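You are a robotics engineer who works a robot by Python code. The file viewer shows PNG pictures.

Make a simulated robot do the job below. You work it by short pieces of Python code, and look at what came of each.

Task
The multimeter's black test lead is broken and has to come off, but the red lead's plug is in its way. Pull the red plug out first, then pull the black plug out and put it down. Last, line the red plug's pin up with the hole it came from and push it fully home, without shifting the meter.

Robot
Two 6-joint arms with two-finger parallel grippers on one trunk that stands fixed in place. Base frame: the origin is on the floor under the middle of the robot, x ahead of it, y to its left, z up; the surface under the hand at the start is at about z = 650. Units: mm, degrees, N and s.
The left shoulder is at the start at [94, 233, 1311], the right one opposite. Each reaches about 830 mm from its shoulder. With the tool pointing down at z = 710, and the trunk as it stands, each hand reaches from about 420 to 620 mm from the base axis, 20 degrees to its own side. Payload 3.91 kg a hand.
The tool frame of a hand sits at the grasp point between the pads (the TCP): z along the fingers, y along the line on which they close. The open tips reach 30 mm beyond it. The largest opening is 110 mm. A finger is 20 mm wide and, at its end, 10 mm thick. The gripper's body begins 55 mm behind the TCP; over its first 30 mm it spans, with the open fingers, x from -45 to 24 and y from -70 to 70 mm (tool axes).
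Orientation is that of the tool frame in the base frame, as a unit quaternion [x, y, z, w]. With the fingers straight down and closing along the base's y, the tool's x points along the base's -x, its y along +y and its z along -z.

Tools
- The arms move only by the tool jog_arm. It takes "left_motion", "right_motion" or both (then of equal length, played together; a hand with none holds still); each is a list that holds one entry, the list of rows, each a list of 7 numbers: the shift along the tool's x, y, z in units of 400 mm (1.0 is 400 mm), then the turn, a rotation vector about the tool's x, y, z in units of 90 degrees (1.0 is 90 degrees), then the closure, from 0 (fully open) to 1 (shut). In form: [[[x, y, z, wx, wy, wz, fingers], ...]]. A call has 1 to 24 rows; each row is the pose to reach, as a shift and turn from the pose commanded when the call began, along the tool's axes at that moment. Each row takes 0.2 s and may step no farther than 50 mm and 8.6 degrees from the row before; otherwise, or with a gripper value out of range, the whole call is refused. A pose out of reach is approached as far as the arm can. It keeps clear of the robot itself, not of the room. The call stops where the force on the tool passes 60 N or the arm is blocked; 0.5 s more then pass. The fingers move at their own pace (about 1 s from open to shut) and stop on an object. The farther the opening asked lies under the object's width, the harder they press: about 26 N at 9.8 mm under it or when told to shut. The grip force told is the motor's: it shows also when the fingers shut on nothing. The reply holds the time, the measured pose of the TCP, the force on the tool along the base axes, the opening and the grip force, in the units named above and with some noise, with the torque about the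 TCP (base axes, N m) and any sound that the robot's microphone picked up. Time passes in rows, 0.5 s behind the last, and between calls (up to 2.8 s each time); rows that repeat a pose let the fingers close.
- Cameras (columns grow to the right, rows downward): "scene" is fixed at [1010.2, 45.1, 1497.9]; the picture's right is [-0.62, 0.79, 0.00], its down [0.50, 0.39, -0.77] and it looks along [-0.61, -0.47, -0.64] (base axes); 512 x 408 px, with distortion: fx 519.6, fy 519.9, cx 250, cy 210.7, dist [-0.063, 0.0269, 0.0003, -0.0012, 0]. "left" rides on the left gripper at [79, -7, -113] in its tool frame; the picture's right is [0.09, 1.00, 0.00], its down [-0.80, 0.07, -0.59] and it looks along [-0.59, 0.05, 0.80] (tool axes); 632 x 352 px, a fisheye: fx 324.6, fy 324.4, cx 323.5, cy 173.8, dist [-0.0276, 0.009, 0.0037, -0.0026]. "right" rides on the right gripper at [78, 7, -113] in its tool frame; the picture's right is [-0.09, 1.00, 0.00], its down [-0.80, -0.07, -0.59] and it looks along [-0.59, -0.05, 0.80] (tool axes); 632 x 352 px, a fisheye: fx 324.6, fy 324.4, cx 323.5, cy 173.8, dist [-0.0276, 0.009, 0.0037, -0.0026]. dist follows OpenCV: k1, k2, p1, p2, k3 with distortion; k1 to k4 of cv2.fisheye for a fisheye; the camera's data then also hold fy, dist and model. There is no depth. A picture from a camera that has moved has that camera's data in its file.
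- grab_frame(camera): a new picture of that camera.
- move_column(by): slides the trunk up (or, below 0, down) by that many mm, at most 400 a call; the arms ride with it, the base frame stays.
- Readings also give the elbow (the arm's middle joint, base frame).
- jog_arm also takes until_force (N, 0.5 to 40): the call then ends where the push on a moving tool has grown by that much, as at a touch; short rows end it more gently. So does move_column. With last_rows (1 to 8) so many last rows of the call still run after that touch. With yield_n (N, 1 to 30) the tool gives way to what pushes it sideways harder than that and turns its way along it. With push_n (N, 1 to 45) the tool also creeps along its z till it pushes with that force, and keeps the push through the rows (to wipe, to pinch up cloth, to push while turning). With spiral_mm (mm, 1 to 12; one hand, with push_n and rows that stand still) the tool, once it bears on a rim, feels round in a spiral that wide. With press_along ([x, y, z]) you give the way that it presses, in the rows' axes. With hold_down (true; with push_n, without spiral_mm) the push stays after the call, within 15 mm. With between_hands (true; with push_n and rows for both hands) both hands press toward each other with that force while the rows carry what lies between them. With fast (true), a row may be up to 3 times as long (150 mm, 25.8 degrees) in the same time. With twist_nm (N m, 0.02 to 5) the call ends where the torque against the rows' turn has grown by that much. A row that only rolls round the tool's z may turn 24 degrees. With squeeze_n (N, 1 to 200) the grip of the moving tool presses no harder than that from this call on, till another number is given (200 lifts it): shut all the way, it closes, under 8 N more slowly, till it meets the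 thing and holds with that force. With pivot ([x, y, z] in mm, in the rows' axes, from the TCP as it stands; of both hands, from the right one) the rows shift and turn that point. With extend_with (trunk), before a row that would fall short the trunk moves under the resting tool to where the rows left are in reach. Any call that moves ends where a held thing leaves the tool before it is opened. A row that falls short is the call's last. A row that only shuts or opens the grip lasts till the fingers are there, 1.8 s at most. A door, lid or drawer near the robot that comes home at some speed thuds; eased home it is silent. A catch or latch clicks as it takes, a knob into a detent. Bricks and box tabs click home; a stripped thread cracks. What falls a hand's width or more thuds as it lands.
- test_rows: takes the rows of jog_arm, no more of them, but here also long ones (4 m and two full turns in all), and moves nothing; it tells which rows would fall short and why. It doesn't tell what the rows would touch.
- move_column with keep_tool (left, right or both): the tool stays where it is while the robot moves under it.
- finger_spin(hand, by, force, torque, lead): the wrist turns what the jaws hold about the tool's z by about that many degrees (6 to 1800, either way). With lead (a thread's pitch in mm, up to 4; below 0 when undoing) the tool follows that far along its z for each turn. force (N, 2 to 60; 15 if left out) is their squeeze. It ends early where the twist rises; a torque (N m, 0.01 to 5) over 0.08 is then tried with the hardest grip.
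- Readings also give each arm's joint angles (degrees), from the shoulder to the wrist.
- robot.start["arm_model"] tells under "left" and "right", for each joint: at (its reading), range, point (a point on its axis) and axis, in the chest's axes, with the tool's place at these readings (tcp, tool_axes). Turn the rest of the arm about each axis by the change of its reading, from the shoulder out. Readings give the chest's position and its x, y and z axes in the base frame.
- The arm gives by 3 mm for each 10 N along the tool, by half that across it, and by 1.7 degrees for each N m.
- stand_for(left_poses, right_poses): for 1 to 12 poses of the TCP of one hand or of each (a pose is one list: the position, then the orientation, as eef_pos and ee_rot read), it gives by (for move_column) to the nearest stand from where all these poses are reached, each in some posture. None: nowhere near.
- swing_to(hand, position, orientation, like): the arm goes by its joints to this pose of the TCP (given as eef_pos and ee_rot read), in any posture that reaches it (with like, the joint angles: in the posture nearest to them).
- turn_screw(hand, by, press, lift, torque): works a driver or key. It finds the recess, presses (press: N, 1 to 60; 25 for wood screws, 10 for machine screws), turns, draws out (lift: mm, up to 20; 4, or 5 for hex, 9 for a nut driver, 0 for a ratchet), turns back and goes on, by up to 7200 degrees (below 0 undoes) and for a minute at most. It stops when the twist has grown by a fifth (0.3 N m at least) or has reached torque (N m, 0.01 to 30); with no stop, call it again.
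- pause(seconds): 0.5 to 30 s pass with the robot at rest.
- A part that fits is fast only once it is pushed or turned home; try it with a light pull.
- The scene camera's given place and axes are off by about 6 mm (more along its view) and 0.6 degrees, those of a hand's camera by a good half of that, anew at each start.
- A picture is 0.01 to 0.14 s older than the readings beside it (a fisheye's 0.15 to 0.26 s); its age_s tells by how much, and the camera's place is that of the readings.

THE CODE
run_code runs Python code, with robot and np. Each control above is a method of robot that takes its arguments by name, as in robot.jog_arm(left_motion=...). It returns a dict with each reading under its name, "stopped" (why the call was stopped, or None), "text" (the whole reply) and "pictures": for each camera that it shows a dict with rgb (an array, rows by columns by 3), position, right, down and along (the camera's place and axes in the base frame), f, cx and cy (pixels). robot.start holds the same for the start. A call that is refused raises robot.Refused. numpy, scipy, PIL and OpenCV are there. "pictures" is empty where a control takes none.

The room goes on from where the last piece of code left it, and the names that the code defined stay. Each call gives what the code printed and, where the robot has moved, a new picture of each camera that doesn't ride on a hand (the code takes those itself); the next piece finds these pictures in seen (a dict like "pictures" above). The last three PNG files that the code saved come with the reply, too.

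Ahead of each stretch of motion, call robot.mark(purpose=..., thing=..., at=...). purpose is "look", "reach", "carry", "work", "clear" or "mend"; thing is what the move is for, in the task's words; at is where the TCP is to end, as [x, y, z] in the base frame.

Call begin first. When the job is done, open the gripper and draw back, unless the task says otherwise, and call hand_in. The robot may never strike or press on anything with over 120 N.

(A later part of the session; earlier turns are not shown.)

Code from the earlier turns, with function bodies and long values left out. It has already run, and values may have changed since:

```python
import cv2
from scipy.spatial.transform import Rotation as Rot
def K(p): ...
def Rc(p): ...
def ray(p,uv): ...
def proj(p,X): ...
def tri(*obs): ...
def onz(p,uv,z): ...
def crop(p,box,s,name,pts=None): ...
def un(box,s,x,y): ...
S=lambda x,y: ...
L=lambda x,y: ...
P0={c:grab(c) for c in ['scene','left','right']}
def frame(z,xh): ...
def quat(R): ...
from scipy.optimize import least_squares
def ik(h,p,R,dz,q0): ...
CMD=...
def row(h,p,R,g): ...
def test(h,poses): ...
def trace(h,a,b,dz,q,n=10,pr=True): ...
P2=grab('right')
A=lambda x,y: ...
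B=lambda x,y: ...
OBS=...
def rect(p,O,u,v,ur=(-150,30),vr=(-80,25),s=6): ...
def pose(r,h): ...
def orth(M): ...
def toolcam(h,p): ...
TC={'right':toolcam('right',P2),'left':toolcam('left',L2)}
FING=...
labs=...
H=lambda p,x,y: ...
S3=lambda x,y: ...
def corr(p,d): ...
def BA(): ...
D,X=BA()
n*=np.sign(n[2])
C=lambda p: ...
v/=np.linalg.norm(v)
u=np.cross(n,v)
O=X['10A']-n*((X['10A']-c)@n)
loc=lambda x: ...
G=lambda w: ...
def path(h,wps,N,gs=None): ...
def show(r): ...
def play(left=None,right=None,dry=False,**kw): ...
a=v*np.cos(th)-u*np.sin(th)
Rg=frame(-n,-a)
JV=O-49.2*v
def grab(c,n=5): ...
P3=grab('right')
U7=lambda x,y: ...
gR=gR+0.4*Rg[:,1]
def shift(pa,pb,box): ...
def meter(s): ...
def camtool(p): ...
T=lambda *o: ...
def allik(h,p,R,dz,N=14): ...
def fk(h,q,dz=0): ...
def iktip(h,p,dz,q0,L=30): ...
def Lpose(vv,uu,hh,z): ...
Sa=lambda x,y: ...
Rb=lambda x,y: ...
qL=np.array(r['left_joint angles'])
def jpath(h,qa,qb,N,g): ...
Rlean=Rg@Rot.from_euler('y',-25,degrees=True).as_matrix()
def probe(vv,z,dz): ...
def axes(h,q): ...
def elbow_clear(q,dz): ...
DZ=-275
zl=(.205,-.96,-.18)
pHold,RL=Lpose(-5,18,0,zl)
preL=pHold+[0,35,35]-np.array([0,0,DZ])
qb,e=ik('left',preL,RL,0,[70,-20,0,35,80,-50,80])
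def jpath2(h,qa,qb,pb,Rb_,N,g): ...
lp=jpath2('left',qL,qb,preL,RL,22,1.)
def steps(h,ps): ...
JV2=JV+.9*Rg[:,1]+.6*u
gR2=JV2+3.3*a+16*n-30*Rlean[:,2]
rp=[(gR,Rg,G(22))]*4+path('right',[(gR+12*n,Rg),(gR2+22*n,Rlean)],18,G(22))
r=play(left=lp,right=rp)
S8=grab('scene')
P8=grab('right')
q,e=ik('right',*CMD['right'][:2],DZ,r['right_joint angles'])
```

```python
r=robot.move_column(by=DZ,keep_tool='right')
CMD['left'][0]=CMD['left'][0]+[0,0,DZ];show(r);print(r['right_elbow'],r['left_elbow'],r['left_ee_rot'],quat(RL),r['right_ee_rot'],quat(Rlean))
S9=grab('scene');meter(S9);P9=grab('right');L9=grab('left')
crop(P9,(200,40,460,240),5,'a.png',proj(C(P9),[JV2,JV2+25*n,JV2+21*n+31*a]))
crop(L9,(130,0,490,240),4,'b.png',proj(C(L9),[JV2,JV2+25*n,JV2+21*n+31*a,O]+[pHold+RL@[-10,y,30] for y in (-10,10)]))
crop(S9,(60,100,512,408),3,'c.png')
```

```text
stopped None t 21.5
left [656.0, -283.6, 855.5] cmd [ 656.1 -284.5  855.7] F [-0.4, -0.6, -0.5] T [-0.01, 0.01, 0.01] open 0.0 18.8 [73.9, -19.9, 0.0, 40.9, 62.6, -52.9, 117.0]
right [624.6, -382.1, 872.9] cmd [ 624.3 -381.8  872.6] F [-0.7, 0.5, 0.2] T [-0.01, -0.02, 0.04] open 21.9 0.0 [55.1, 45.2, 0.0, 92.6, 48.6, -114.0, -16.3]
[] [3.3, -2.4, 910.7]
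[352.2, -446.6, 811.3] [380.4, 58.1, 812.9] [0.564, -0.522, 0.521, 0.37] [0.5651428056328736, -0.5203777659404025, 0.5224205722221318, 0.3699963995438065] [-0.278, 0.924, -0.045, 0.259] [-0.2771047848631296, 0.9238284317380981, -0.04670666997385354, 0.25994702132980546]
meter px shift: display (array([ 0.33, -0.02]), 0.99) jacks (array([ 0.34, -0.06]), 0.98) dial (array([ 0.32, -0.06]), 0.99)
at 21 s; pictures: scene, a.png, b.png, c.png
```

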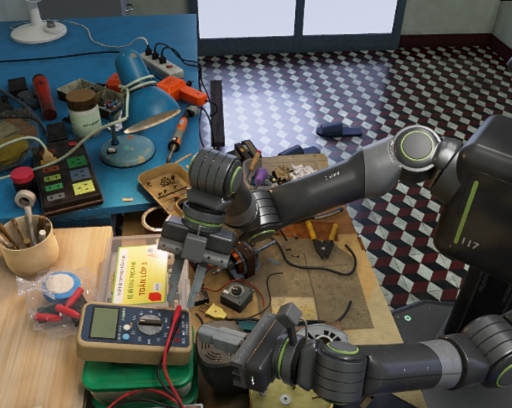

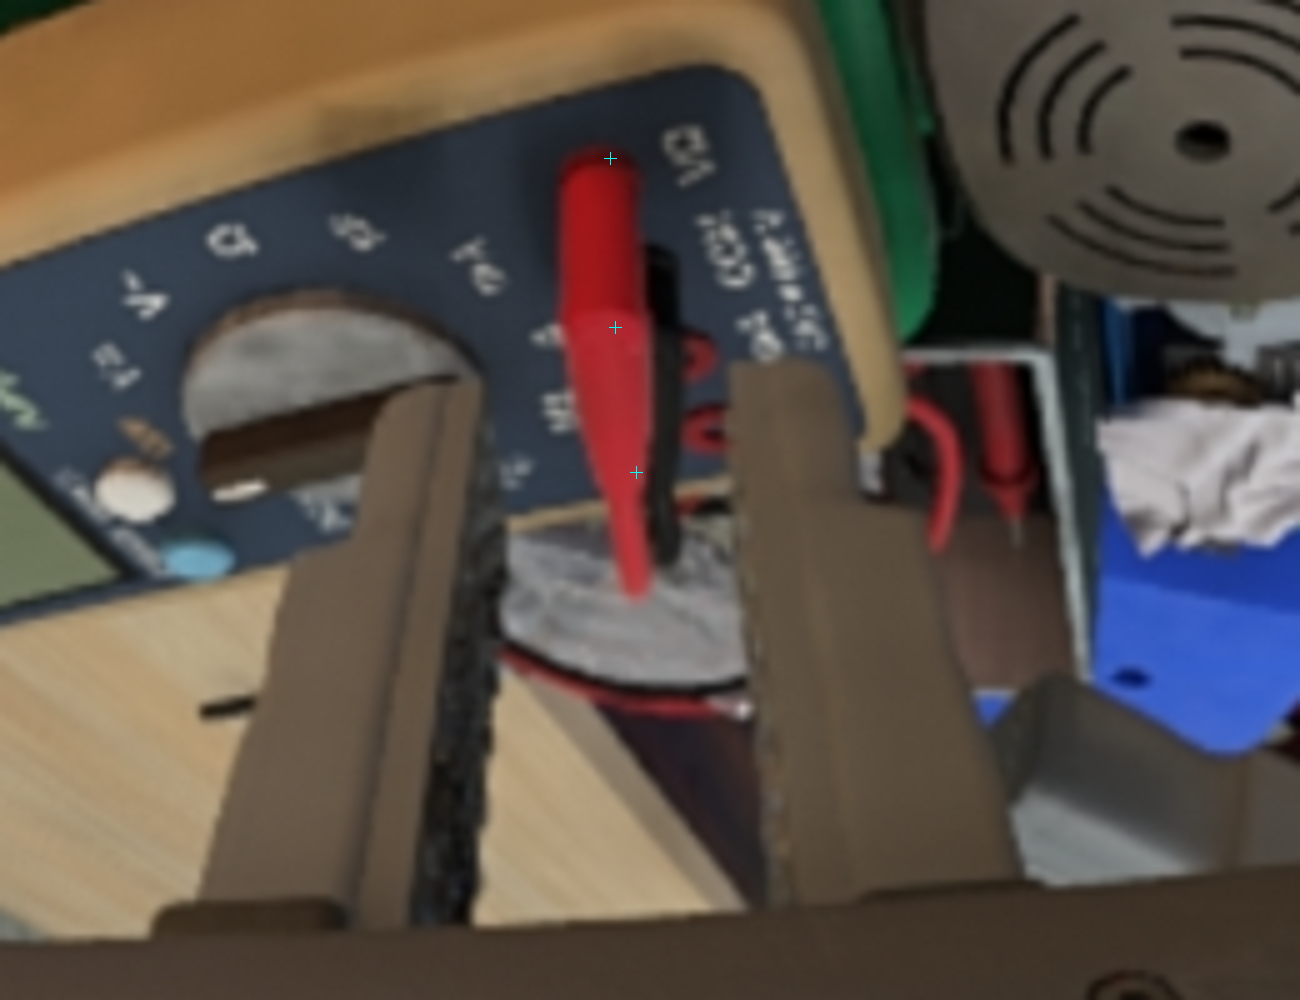

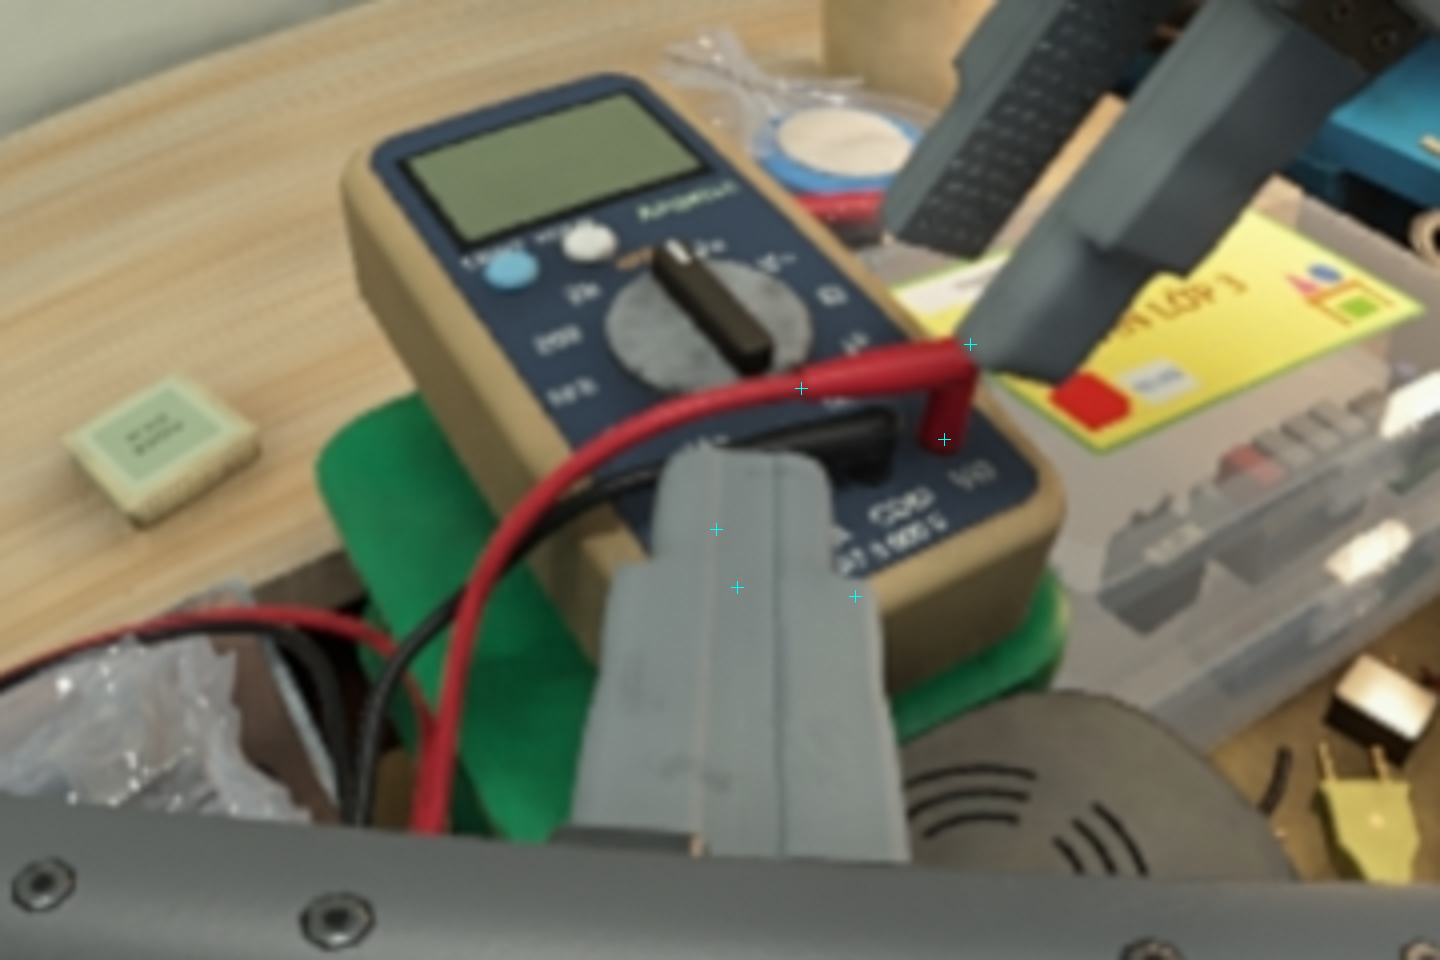

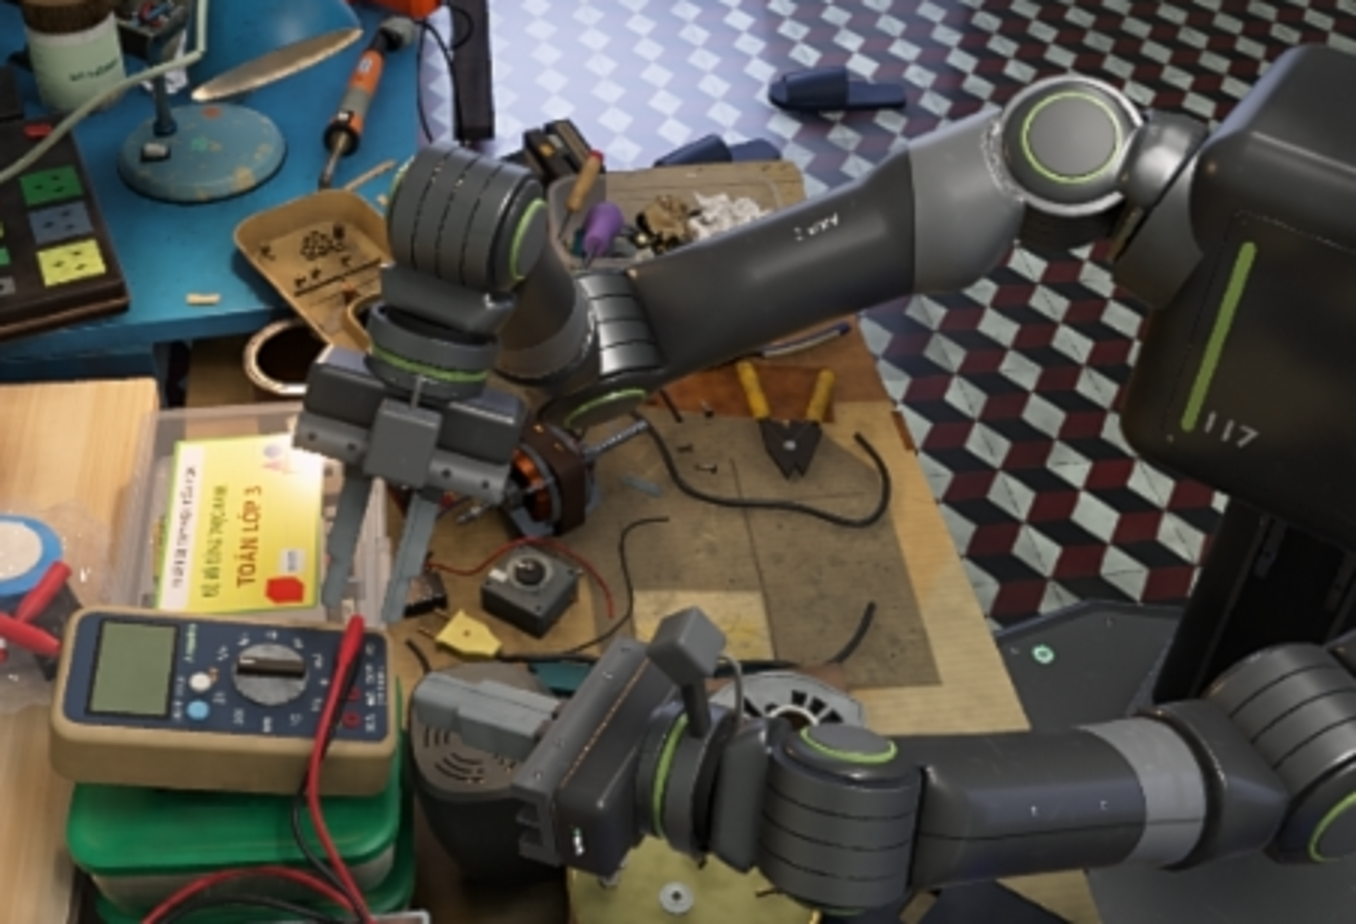

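```python
CH=np.array(r['chest position']);CA=np.array(r['chest axes']).T
for h in ['left','right']: print(h,fk(h,r[h+'_joint angles'])[0]-r[h+'_eef_pos'])
def moved(p,d):
    q=dict(p);q['position']=p['position']-d;return q
def gray(i,s): return cv2.GaussianBlur(cv2.cvtColor(i,cv2.COLOR_RGB2GRAY).astype(np.float32),(0,0),s)
def match(p,thr=.85):
    out={}
    for k,(x,y,w,h_) in labs.items():
        w=w/4.5;h_=h_/4.5;k='f_'+k
        uv=[o[1] for o in OBS[k] if o[0] is P2][0];o,d=ray(C(P2),uv);X2=o+d*((X[k]-o)@n)/(d@n)
        Tm=gray(rect(C(P2),X2,u,v,(-w-4,w+4),(-h_-4,h_+4)),3.5)[24:-24,24:-24]
        I=gray(rect(C(p),X[k],u,v,(-w-4,w+4),(-h_-4,h_+4)),3)
        _,mx,_,l=cv2.minMaxLoc(cv2.matchTemplate(I,Tm,cv2.TM_CCOEFF_NORMED))
        if mx>thr and 0<min(l) and max(l)<48: out[k]=(tuple(proj(C(p),X[k]+(l[0]-24)/6*u+(l[1]-24)/6*v)),round(mx,2),round((l[0]-24)/6,1),round((l[1]-24)/6,1))
    return out
dm=.55*u
P8m,P9m,L9m=moved(P8,dm),moved(P9,dm),moved(L9,dm)
for p in [P3,P8m,P9m,L9m]:
    m=match(p);print({k:x[1:] for k,x in m.items()})
    for k,x in m.items(): OBS[k].append((p,x[0]))
Lb=lambda x,y,p=L9m:(p,un((130,0),4,x,y));Pb=lambda x,y,p=P9m:(p,un((200,40),5,x,y))
OBS['blue']+=[Lb(511,270),Pb(198,559)];OBS['white']+=[Lb(589,242)]
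OBS['tag']+=[Lb(160,432,L9)];OBS['redlab']+=[Lb(1091,403,L9)];OBS['spk']+=[Pb(1203,141,P9),Pb(1203,146,P8)]
OBS['dTL']+=[Lb(408,161)];OBS['dTR']+=[Lb(625,93)];OBS['dBL']+=[Lb(468,245)]
FING=[(h,[np.sign(x[0])*9.5,x[1]+np.sign(x[1])*.4,30],uv) for h,x,uv in FING]
def BA():
    ks=list(OBS);byv={}
    for i,k in enumerate(ks):
        for p,uv in OBS[k]: byv.setdefault(id(p),[p,[],[]]);byv[id(p)][1].append(i);byv[id(p)][2].append(uv)
    vid={};
    for p,_,_ in byv.values():
        if p['cam']!='scene': vid.setdefault(tuple(np.r_[p['right'],p['down']].round(4)),len(vid))
    nv=len(vid);x0=np.r_[D['scene'],D['left'],D['right'],np.zeros(6*nv),np.concatenate([X[k] for k in ks])]
    def f(x):
        D_={'scene':x[:6],'left':x[6:12],'right':x[12:18]};E=x[18:18+6*nv].reshape(-1,6);Xs=x[18+6*nv:].reshape(-1,3);res=[]
        for p,ii,uv in byv.values():
            e=0 if p['cam']=='scene' else E[vid[tuple(np.r_[p['right'],p['down']].round(4))]]
            res.append(((proj(corr(p,D_[p['cam']]+e),Xs[ii])-np.array(uv).squeeze())/.35).ravel())
        res.append((E/[.3,.3,.3,.06,.06,.06]).ravel())
        for h,xx,uv in FING: res.append((proj(corr(TC[h],D_[h]),xx)-uv)/.7)
        res+= [D_['scene']/[4,4,8,.4,.4,.4],D_['left']/[2.5,2.5,3,.3,.3,.3],D_['right']/[2.5,2.5,3,.3,.3,.3]]
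        return np.concatenate(res)
    s=least_squares(f,x0,loss='soft_l1',f_scale=2);x=s.x
    print('rms',np.sqrt(np.mean(s.fun**2)),s.fun[-18-2*len(FING):].round(1));print(x[18:18+6*nv].reshape(-1,6).round(2))
    return {'scene':x[:6],'left':x[6:12],'right':x[12:18]},dict(zip(ks,x[18+6*nv:].reshape(-1,3)))
Dold=D;D,X=BA()
for k in D: print(k,D[k].round(2))
F=np.array([X[k] for k in X if k.startswith('f_')]);c=F.mean(0);n1=np.linalg.svd(F-c)[2][2];n1*=np.sign(n1[2]);print(n1,n,loc(X['10A']),loc(c),((F-c)@n1).round(1))
print('arm end',loc(T(Lb(803,385),Pb(628,487))[0]),'head',loc(T(Lb(958,344),Pb(607,333))[0]),'base',loc(T(Lb(942,437),Pb(598,185))[0]),'blk head',loc(T(Lb(878,414),Pb(648,352))[0]),'knob end',loc(T(Lb(752,350),Pb(468,402))[0]))
```

```text
left [-2.17216243  0.14148585  1.37053064]
right [-3.43279333 -0.50961409  0.96112375]
{'f_VO': (0.95, 0.8, -0.7), 'f_ohm': (0.98, 1.5, -0.5), 'f_Vd': (0.98, 1.7, -0.7), 'f_Va': (0.95, 2.0, -0.8), 'f_mA2': (0.93, 1.7, -0.8), 'f_brand': (0.94, 2.2, -0.8), 'f_C': (0.97, 1.3, -1.2)}
{'f_VO': (0.97, -1.0, 2.7), 'f_ohm': (0.98, -1.3, 1.8), 'f_dio': (0.92, -1.3, 2.0), 'f_Vd': (0.96, -1.3, 1.8), 'f_Va': (0.93, -1.5, 1.8), 'f_mA2': (0.94, -1.0, 2.0), 'f_brand': (0.92, -1.5, 1.5), 'f_C': (0.85, -1.7, 2.8)}
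{'f_VO': (0.97, -0.7, 2.5), 'f_ohm': (0.97, -0.8, 1.7), 'f_dio': (0.92, -1.0, 1.8), 'f_Vd': (0.97, -0.8, 1.3), 'f_Va': (0.93, -0.7, 1.5), 'f_mA2': (0.93, -0.7, 1.5), 'f_brand': (0.93, -0.8, 1.3), 'f_C': (0.9, -1.2, 2.2)}
{'f_VO': (0.94, 0.5, 0.5), 'f_COM': (0.87, 0.5, 0.3), 'f_ohm': (0.95, 0.8, 1.7), 'f_dio': (0.87, 0.8, 1.2), 'f_hfe': (0.96, 1.2, 1.0), 'f_ncv': (0.94, 1.5, 1.7), 'f_brand': (0.91, 1.5, 2.5)}
rms 0.756852767407882 [ 0.  -0.8  0.3 -0.2 -2.2 -0.5 -0.4  2.9  0.5 -0.1 -0.5  0.9 -0.1  0.4
  0.5  0.5  0.2  0.1  0.7  0.4  0.5 -1.4  1.7 -0.  -0.6 -1.3  0.4  0.
  0.1 -0.4  1.2 -0.6  0.6 -0.9]
[[-0.2   0.11  0.09  0.   -0.01 -0.04]
 [-0.6   0.2  -0.18 -0.02 -0.13  0.01]
 [ 0.19  0.13  0.47 -0.03  0.02 -0.02]
 [ 0.06 -0.43  0.03  0.04  0.03  0.04]
 [ 0.36 -0.57 -0.18  0.07  0.05  0.  ]
 [ 0.11 -0.15 -0.15 -0.   -0.02 -0.  ]
 [ 0.15  0.01 -0.05 -0.    0.07 -0.01]
 [ 0.52 -0.89  0.06  0.08  0.06  0.01]
 [-0.25  1.11 -0.19 -0.09 -0.05 -0.02]]
scene [ 0.9   0.48  5.37  0.15  0.22 -0.57]
left [ 4.35 -0.09 -1.69 -0.39  0.11  0.01]
right [ 0.19 -0.96  3.51 -0.19  0.17 -0.27]
[-0.15017666  0.16083852  0.97548857] [-0.1581529   0.1742856   0.97191162] [0.7 0.7 1.7] [-27.5 -29.8   0.2] [ 0.2 -0.2 -0.2  0.1  0.   0.1  0.2 -0.1  0.1  0.   0.  -0.2  0.1]
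arm end [-18.9  -6.4  22.6] head [-47.8  -0.2  24.5] base [-47.8   0.4   1.9] blk head [-31.8  -0.1  14.3] knob end [-23.4 -26.6   9.3]
at 21 s; pictures: none, as the robot has not moved
```

```python
n=n1;v=(X['f_10At']-X['f_VO'])+(X['dTL']-X['dTR']);v-=n*(v@n);v/=np.linalg.norm(v);u=np.cross(n,v)
O=X['10A']-n*((X['10A']-c)@n)+dm;M=np.stack([v,u,n],1)
TR=corr(TC['right'],D['right']);TL=corr(TC['left'],D['left'])
pe,ph,pb=[T(Lb(*x,L9),Pb(*y,P9))[0] for x,y in [((803,385),(628,487)),((958,344),(607,333)),((942,437),(598,185))]]
print(loc(pe),loc(ph),loc(pb))
a=pe-(ph+pb)/2;a-=n*(a@n);a/=np.linalg.norm(a);print(np.degrees(np.arctan2(-a@u,a@v)))
JV=O-48.6*v-.3*u;JC=O-32.4*v-.2*u
Rg=frame(-n,-a);Rlean=Rg@Rot.from_euler('y',-25,degrees=True).as_matrix()
gR2=JV+3.3*a+16*n-30*Rlean[:,2]
pHold,RL=Lpose(-5,16.5,0,zl)
lp=path('left',[(pHold+12*n+[0,6,0],RL),(pHold+4*n,RL)],8);rp=path('right',[(gR2,Rlean)],8,G(17))
print(play(left=lp+[(pHold-3*n,RL,1.)],right=rp+rp[-1:],dry=True))
q,e=ik('right',gR2,Rlean,0,r['right_joint angles']);print(q,e,elbow_clear(q,0))
print(ik('left',pHold,RL,0,r['left_joint angles']))
```

```text
[-19.5  -6.9  21.9] [-48.4  -0.6  23.8] [-48.6  -0.3   1.3]
12.536745525885316
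every row is in reach
[  53.2   44.5    0.    90.5   48.4 -111.4  -18.7] 0.0 (array([ 347., -444.,  801.]), [16, 29])
(array([ 82.2, -21.7,   0. ,  19. ,  77.2, -43.8, 100.5]), 0.0)
at 21 s; pictures: scene
```

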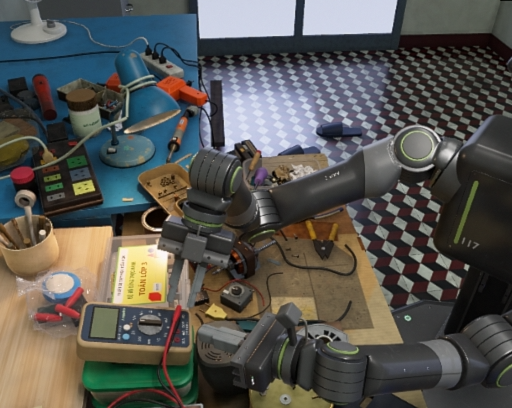

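```python
robot.mark(purpose='reach',thing='multimeter',at=[float(x) for x in pHold])
r=play(left=lp,right=rp)
def look(pts=None,rb=(230,70,450,230),lb=(170,20,450,220)):
    global Sx,Px,Lx
    Sx=grab('scene');Px=grab('right');Lx=grab('left')
    print('meter px: display',shift(P0['scene'],Sx,(82,305,132,346)),'dial',shift(P0['scene'],Sx,(135,326,160,347)),'motor',shift(P0['scene'],Sx,(238,255,262,280)))
    for p in (Lx,Px):
        t,R=camtool(p);h=p['cam'];print(h,'err(v,u,n)',(M.T@(t-CMD[h][0])).round(1),np.degrees(Rot.from_matrix(CMD[h][1].T@R).as_rotvec()).round(2))
    crop(Px,rb,1320/(rb[2]-rb[0]),'a.png',None if pts is None else proj(C(Px),pts))
    crop(Lx,lb,1400/(lb[2]-lb[0]),'b.png',None if pts is None else proj(C(Lx),pts))
    crop(Sx,(70,228,310,408),5,'c.png')
look([JV,JV+24*n]);print(r['right_elbow']);L10,P10=Lx,Px
```

```text
stopped None t 23.5
left [657.2, -318.0, 824.0] cmd [ 656.  -318.3  825.7] F [0.2, 0.4, 0.0] T [0.0, 0.01, 0.02] open 0.0 18.7 [81.7, -21.6, 0.0, 20.9, 76.0, -44.5, 102.0]
right [630.1, -386.7, 852.3] cmd [ 629.3 -385.9  852.2] F [0.8, -1.1, -0.9] T [0.05, -0.04, -0.02] open 16.8 0.1 [52.9, 45.0, 0.0, 91.3, 48.9, -111.2, -18.3]
["left joints allow a turn about the tool's z of: [270.0, -70.0]", "right joints allow a turn about the tool's z of: [190.0, -150.0]"] [3.2, -2.6, 910.7]
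meter px: display (array([ 0.32, -0.  ]), 0.99) dial (array([ 0.33, -0.04]), 0.99) motor (array([-0.01, -0.16]), 0.96)
left err(v,u,n) [ 1.  -0.7 -1.2] [-0.3  -0.03  0.05]
right err(v,u,n) [ 0.7 -0.9  0.6] [ 0.05 -0.3   0.1 ]
[346.5, -447.1, 800.8]
at 23 s; pictures: scene, a.png, b.png, c.png
```

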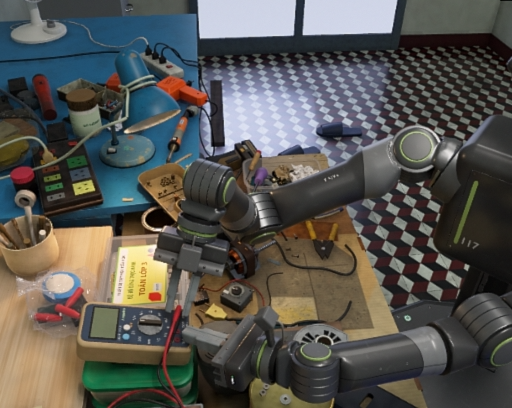

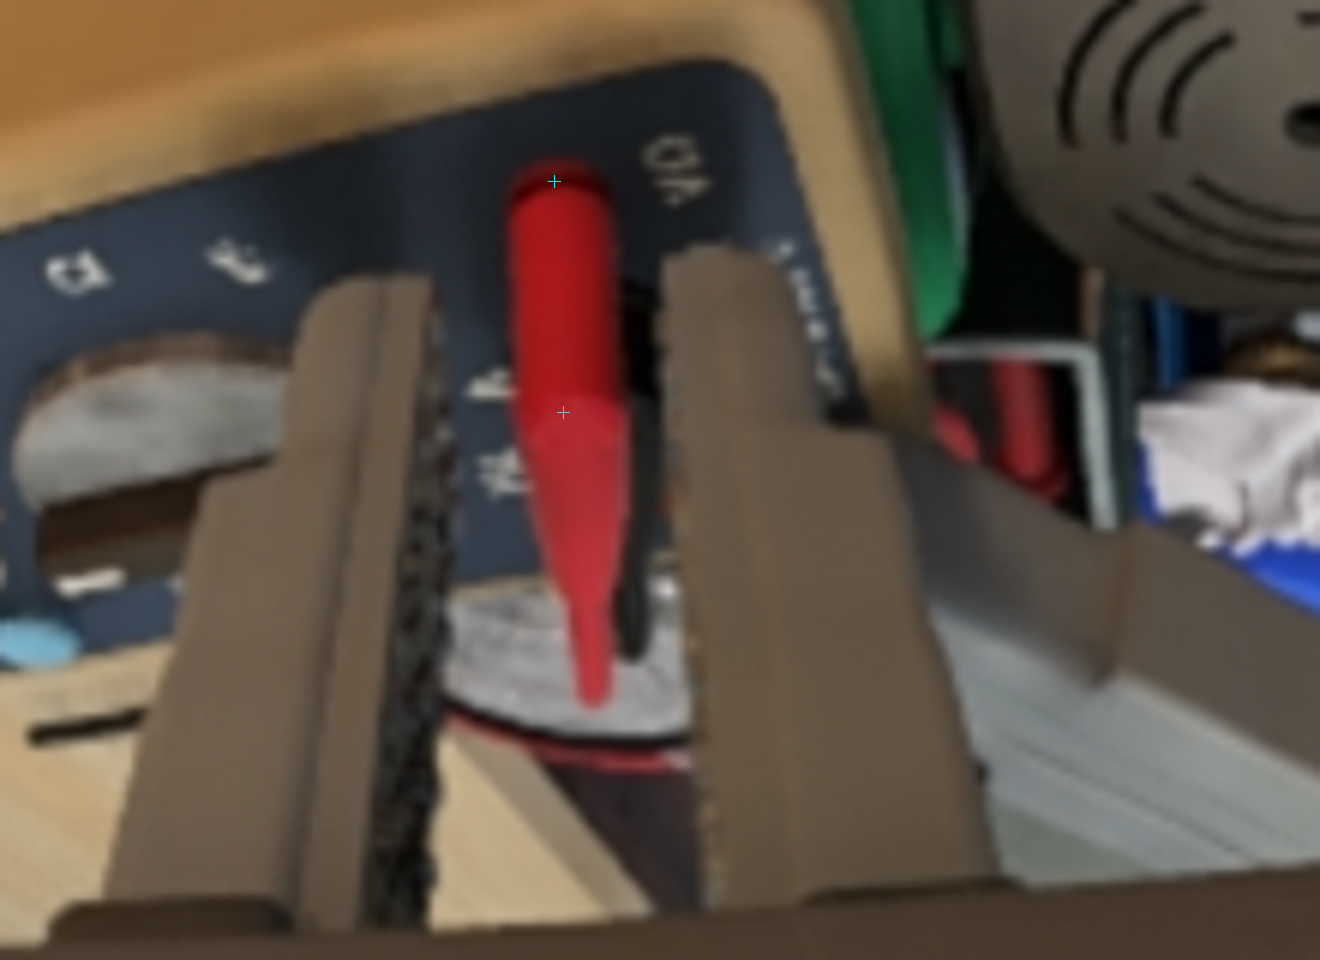

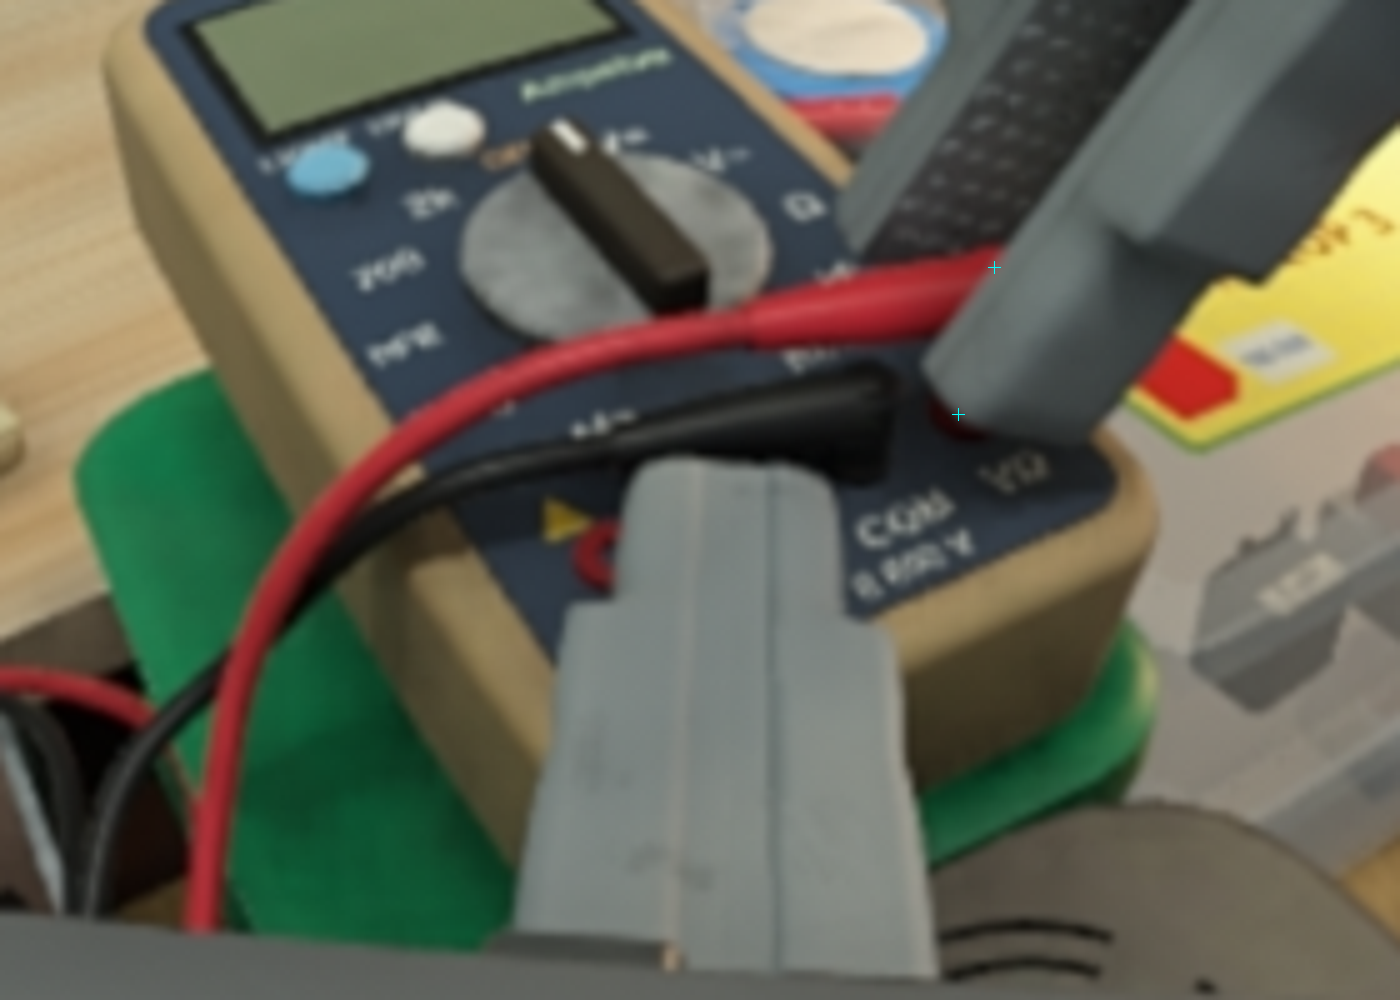

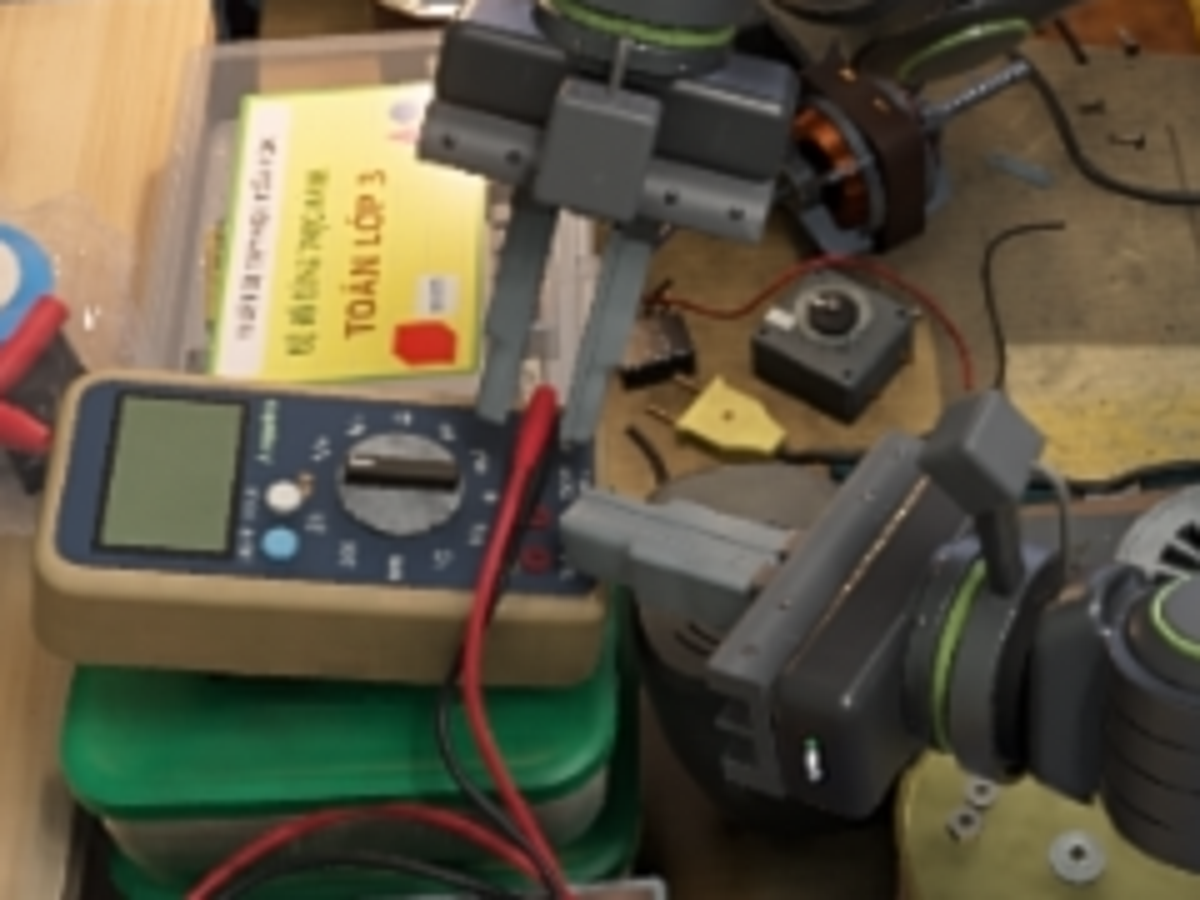

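```python
U6=lambda x,y:un((230,70),6,x,y)
def onplane(p,uv,P_,N_):
    o,d=ray(p,uv);return (o+d*((np.array(P_)-o)@N_)/(d@N_)).round(1)
at=Rlean.T@a;nt=Rlean.T@n;Jt=Rlean.T@(JV-gR2)
print(Jt,[onplane(TR,U6(*xy),Jt,at) for xy in [(560,205),(566,300),(573,415)]],onplane(TR,U6(589,600),Jt+21*nt,nt))
pHold=pHold-3*v
robot.mark(purpose='work',thing='multimeter',at=[float(x) for x in pHold])
lp=[(pHold+h_*n+dv*v,RL,1.) for h_,dv in [(3.5,1.5),(2.5,0),(1.7,0),(1,0),(.3,0),(-.4,0),(-1,0),(-1.6,0)]]
print(play(left=lp,dry=True))
r=play(left=lp,until_force=12)
look()
```

```text
[9.75270789e+00 2.02876042e-14 4.31062843e+01] [array([ 9.3,  1.1, 42.1]), array([ 4.9,  1.3, 32.7]), array([ 0. ,  1.4, 22.3])] [-29.4   0.6  38.2]
every row is in reach
stopped None t 25.4
left [655.8, -321.8, 820.7] cmd [ 654.7 -321.3  820.2] F [-1.1, -0.1, 3.5] T [-0.1, -0.06, -0.01] open 0.0 18.4 [82.3, -22.0, 0.0, 19.0, 77.8, -43.7, 99.9]
right [629.8, -384.7, 851.2] cmd [ 629.3 -385.9  852.2] F [0.9, -0.1, 0.6] T [0.02, -0.01, 0.0] open 16.8 0.3 [52.9, 45.0, 0.0, 91.3, 48.9, -111.2, -18.2]
["left joints allow a turn about the tool's z of: [270.0, -70.0]"] [3.4, -2.9, 910.6]
meter px: display (array([0.4 , 0.01]), 0.99) dial (array([0.41, 0.05]), 0.99) motor (array([-0.04, -0.13]), 0.96)
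left err(v,u,n) [ 0.3 -0.8  0.7] [-0.26  0.22 -0.05]
right err(v,u,n) [1.1 0.6 1.7] [ 0.08 -0.24  0.15]
at 25 s; pictures: scene, a.png, b.png, c.png
```

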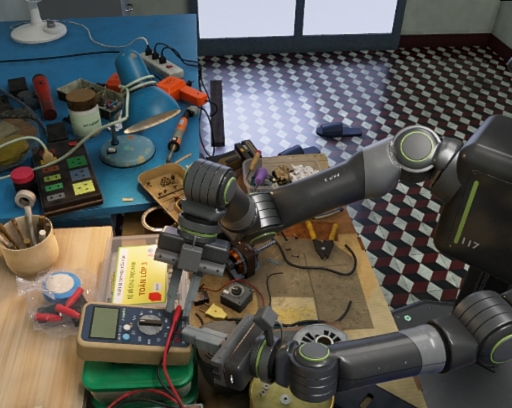

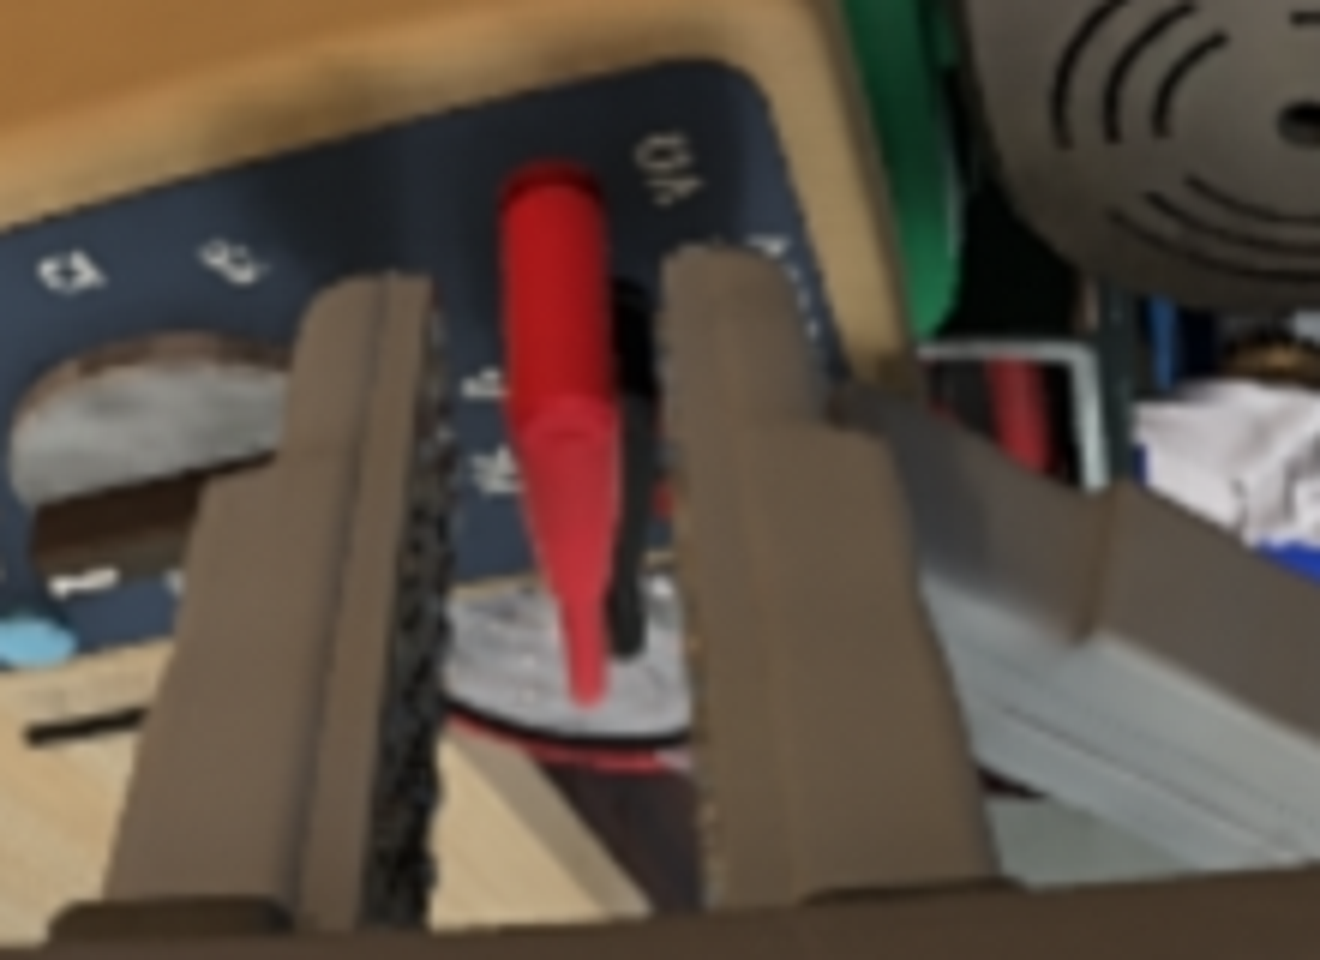

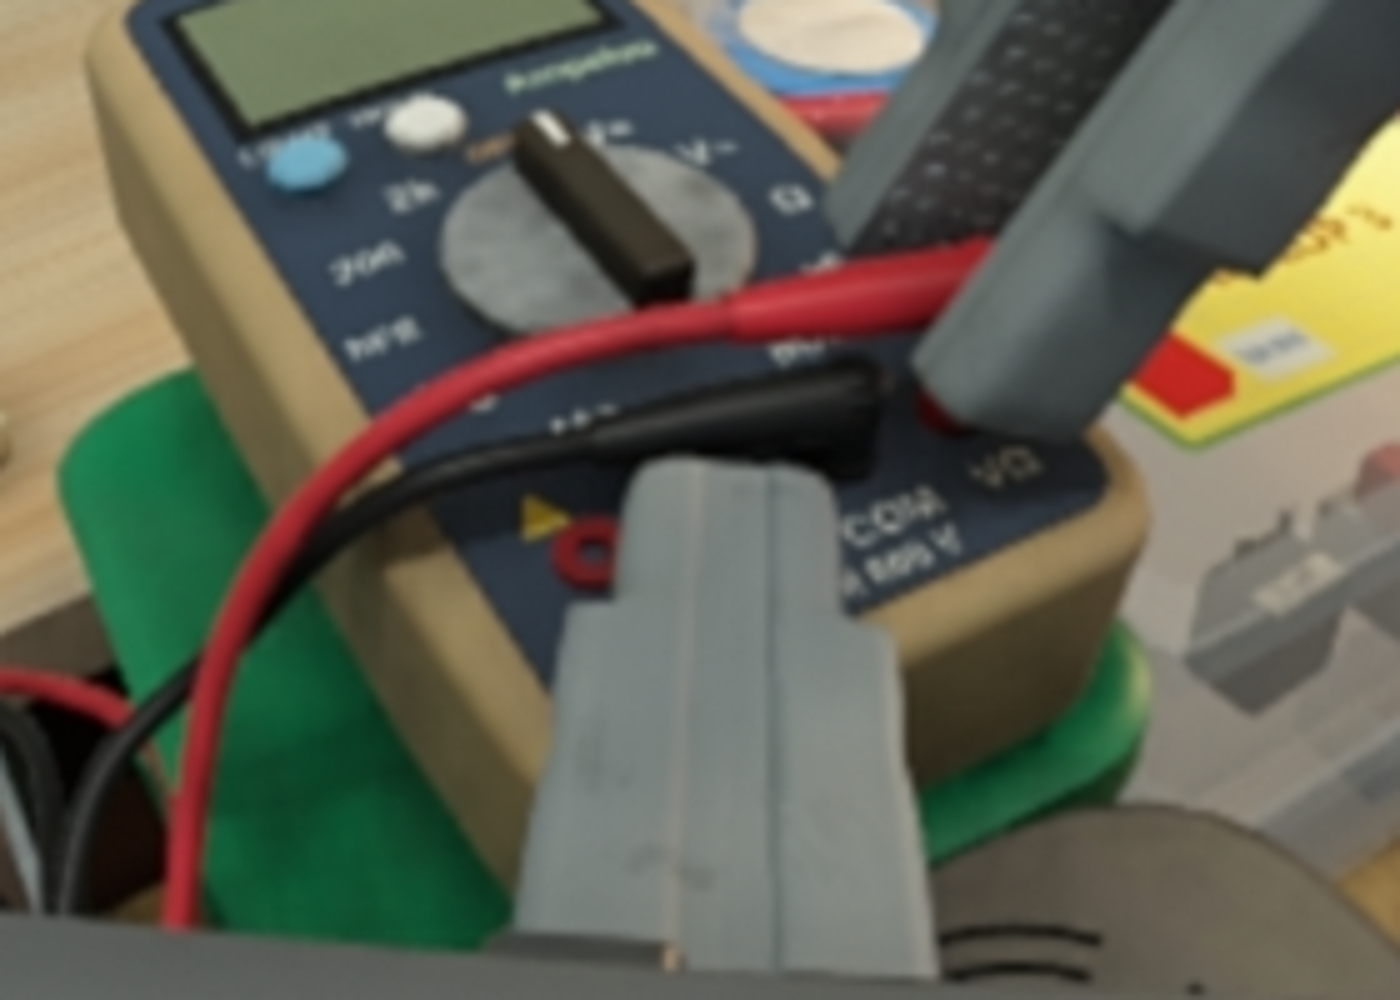

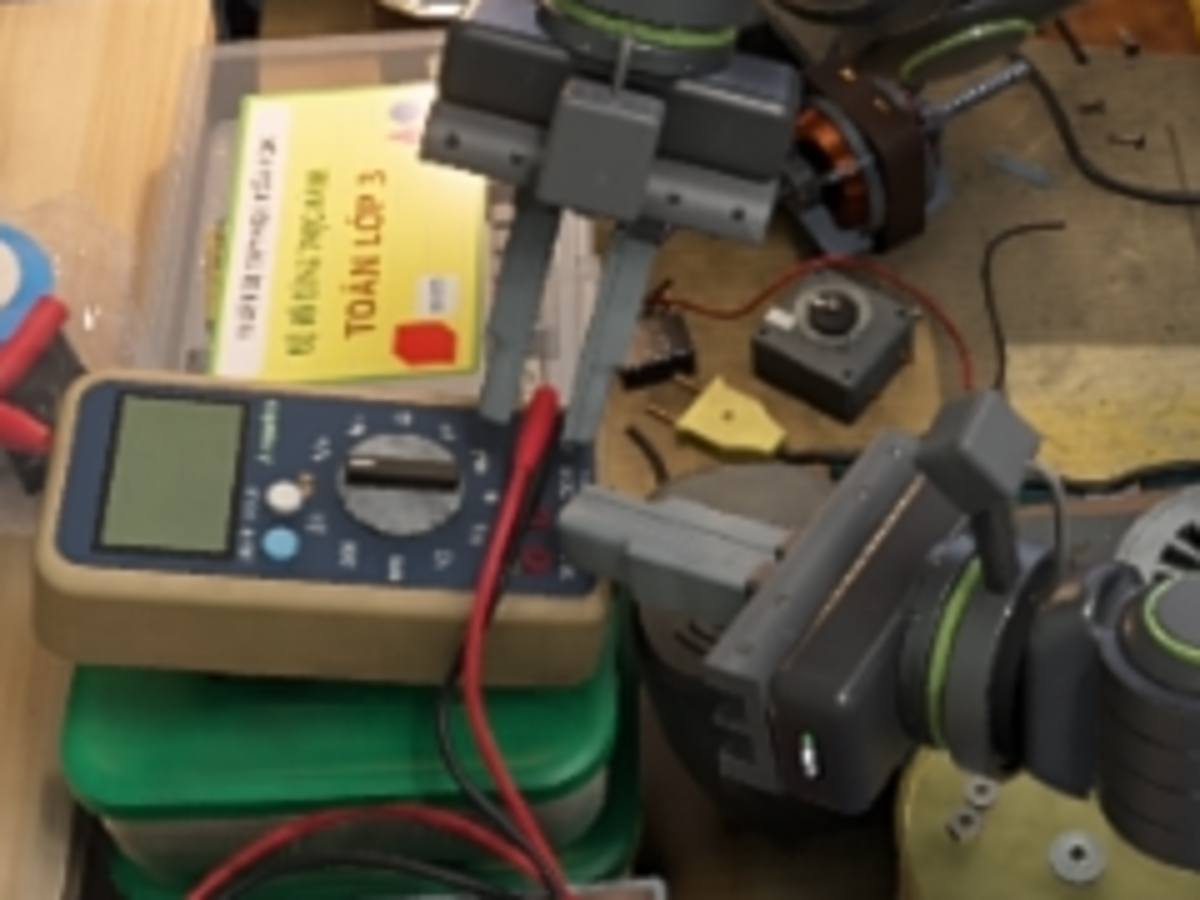

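```python
gR2=gR2+.7*Rlean[:,1]
robot.mark(purpose='reach',thing='red plug',at=[float(x) for x in gR2])
r=play(left=[(pHold+h_*n,RL,1.) for h_ in (-2.5,-3.4,-4.2,-4.2,-4.2)],right=[(gR2,Rlean,G(17))]+[(gR2,Rlean,1.)]*4)
look();L11,P11,S11=Lx,Px,Sx
```

```text
stopped None t 27.0
left [657.0, -322.4, 822.2] cmd [ 655.1 -321.7  817.7] F [-1.3, 1.5, 8.3] T [-0.19, -0.02, -0.04] open 0.0 18.7 [83.8, -21.8, 0.0, 16.0, 81.0, -43.2, 97.0]
right [628.5, -384.2, 851.4] cmd [ 629.  -385.3  852.1] F [1.5, -0.5, 1.3] T [-0.06, -0.01, -0.04] open 7.7 25.8 [52.9, 44.8, 0.0, 91.4, 48.7, -111.3, -18.1]
['left_mean force: [-1.53, 0.98, 8.07]', 'right_mean force: [1.17, -1.14, 0.09]', "left joints allow a turn about the tool's z of: [270.0, -70.0]", "right joints allow a turn about the tool's z of: [190.0, -150.0]"] [3.1, -2.8, 910.5]
meter px: display (array([ 0.49, -0.11]), 0.99) dial (array([0.39, 0.12]), 0.99) motor (array([-0.02, -0.15]), 0.95)
left err(v,u,n) [ 1.5 -1.8  2.9] [-0.38  0.53  0.09]
right err(v,u,n) [-0.7  0.1  0.8] [ 0.08 -0.24  0.3 ]
at 27 s; pictures: scene, a.png, b.png, c.png
```

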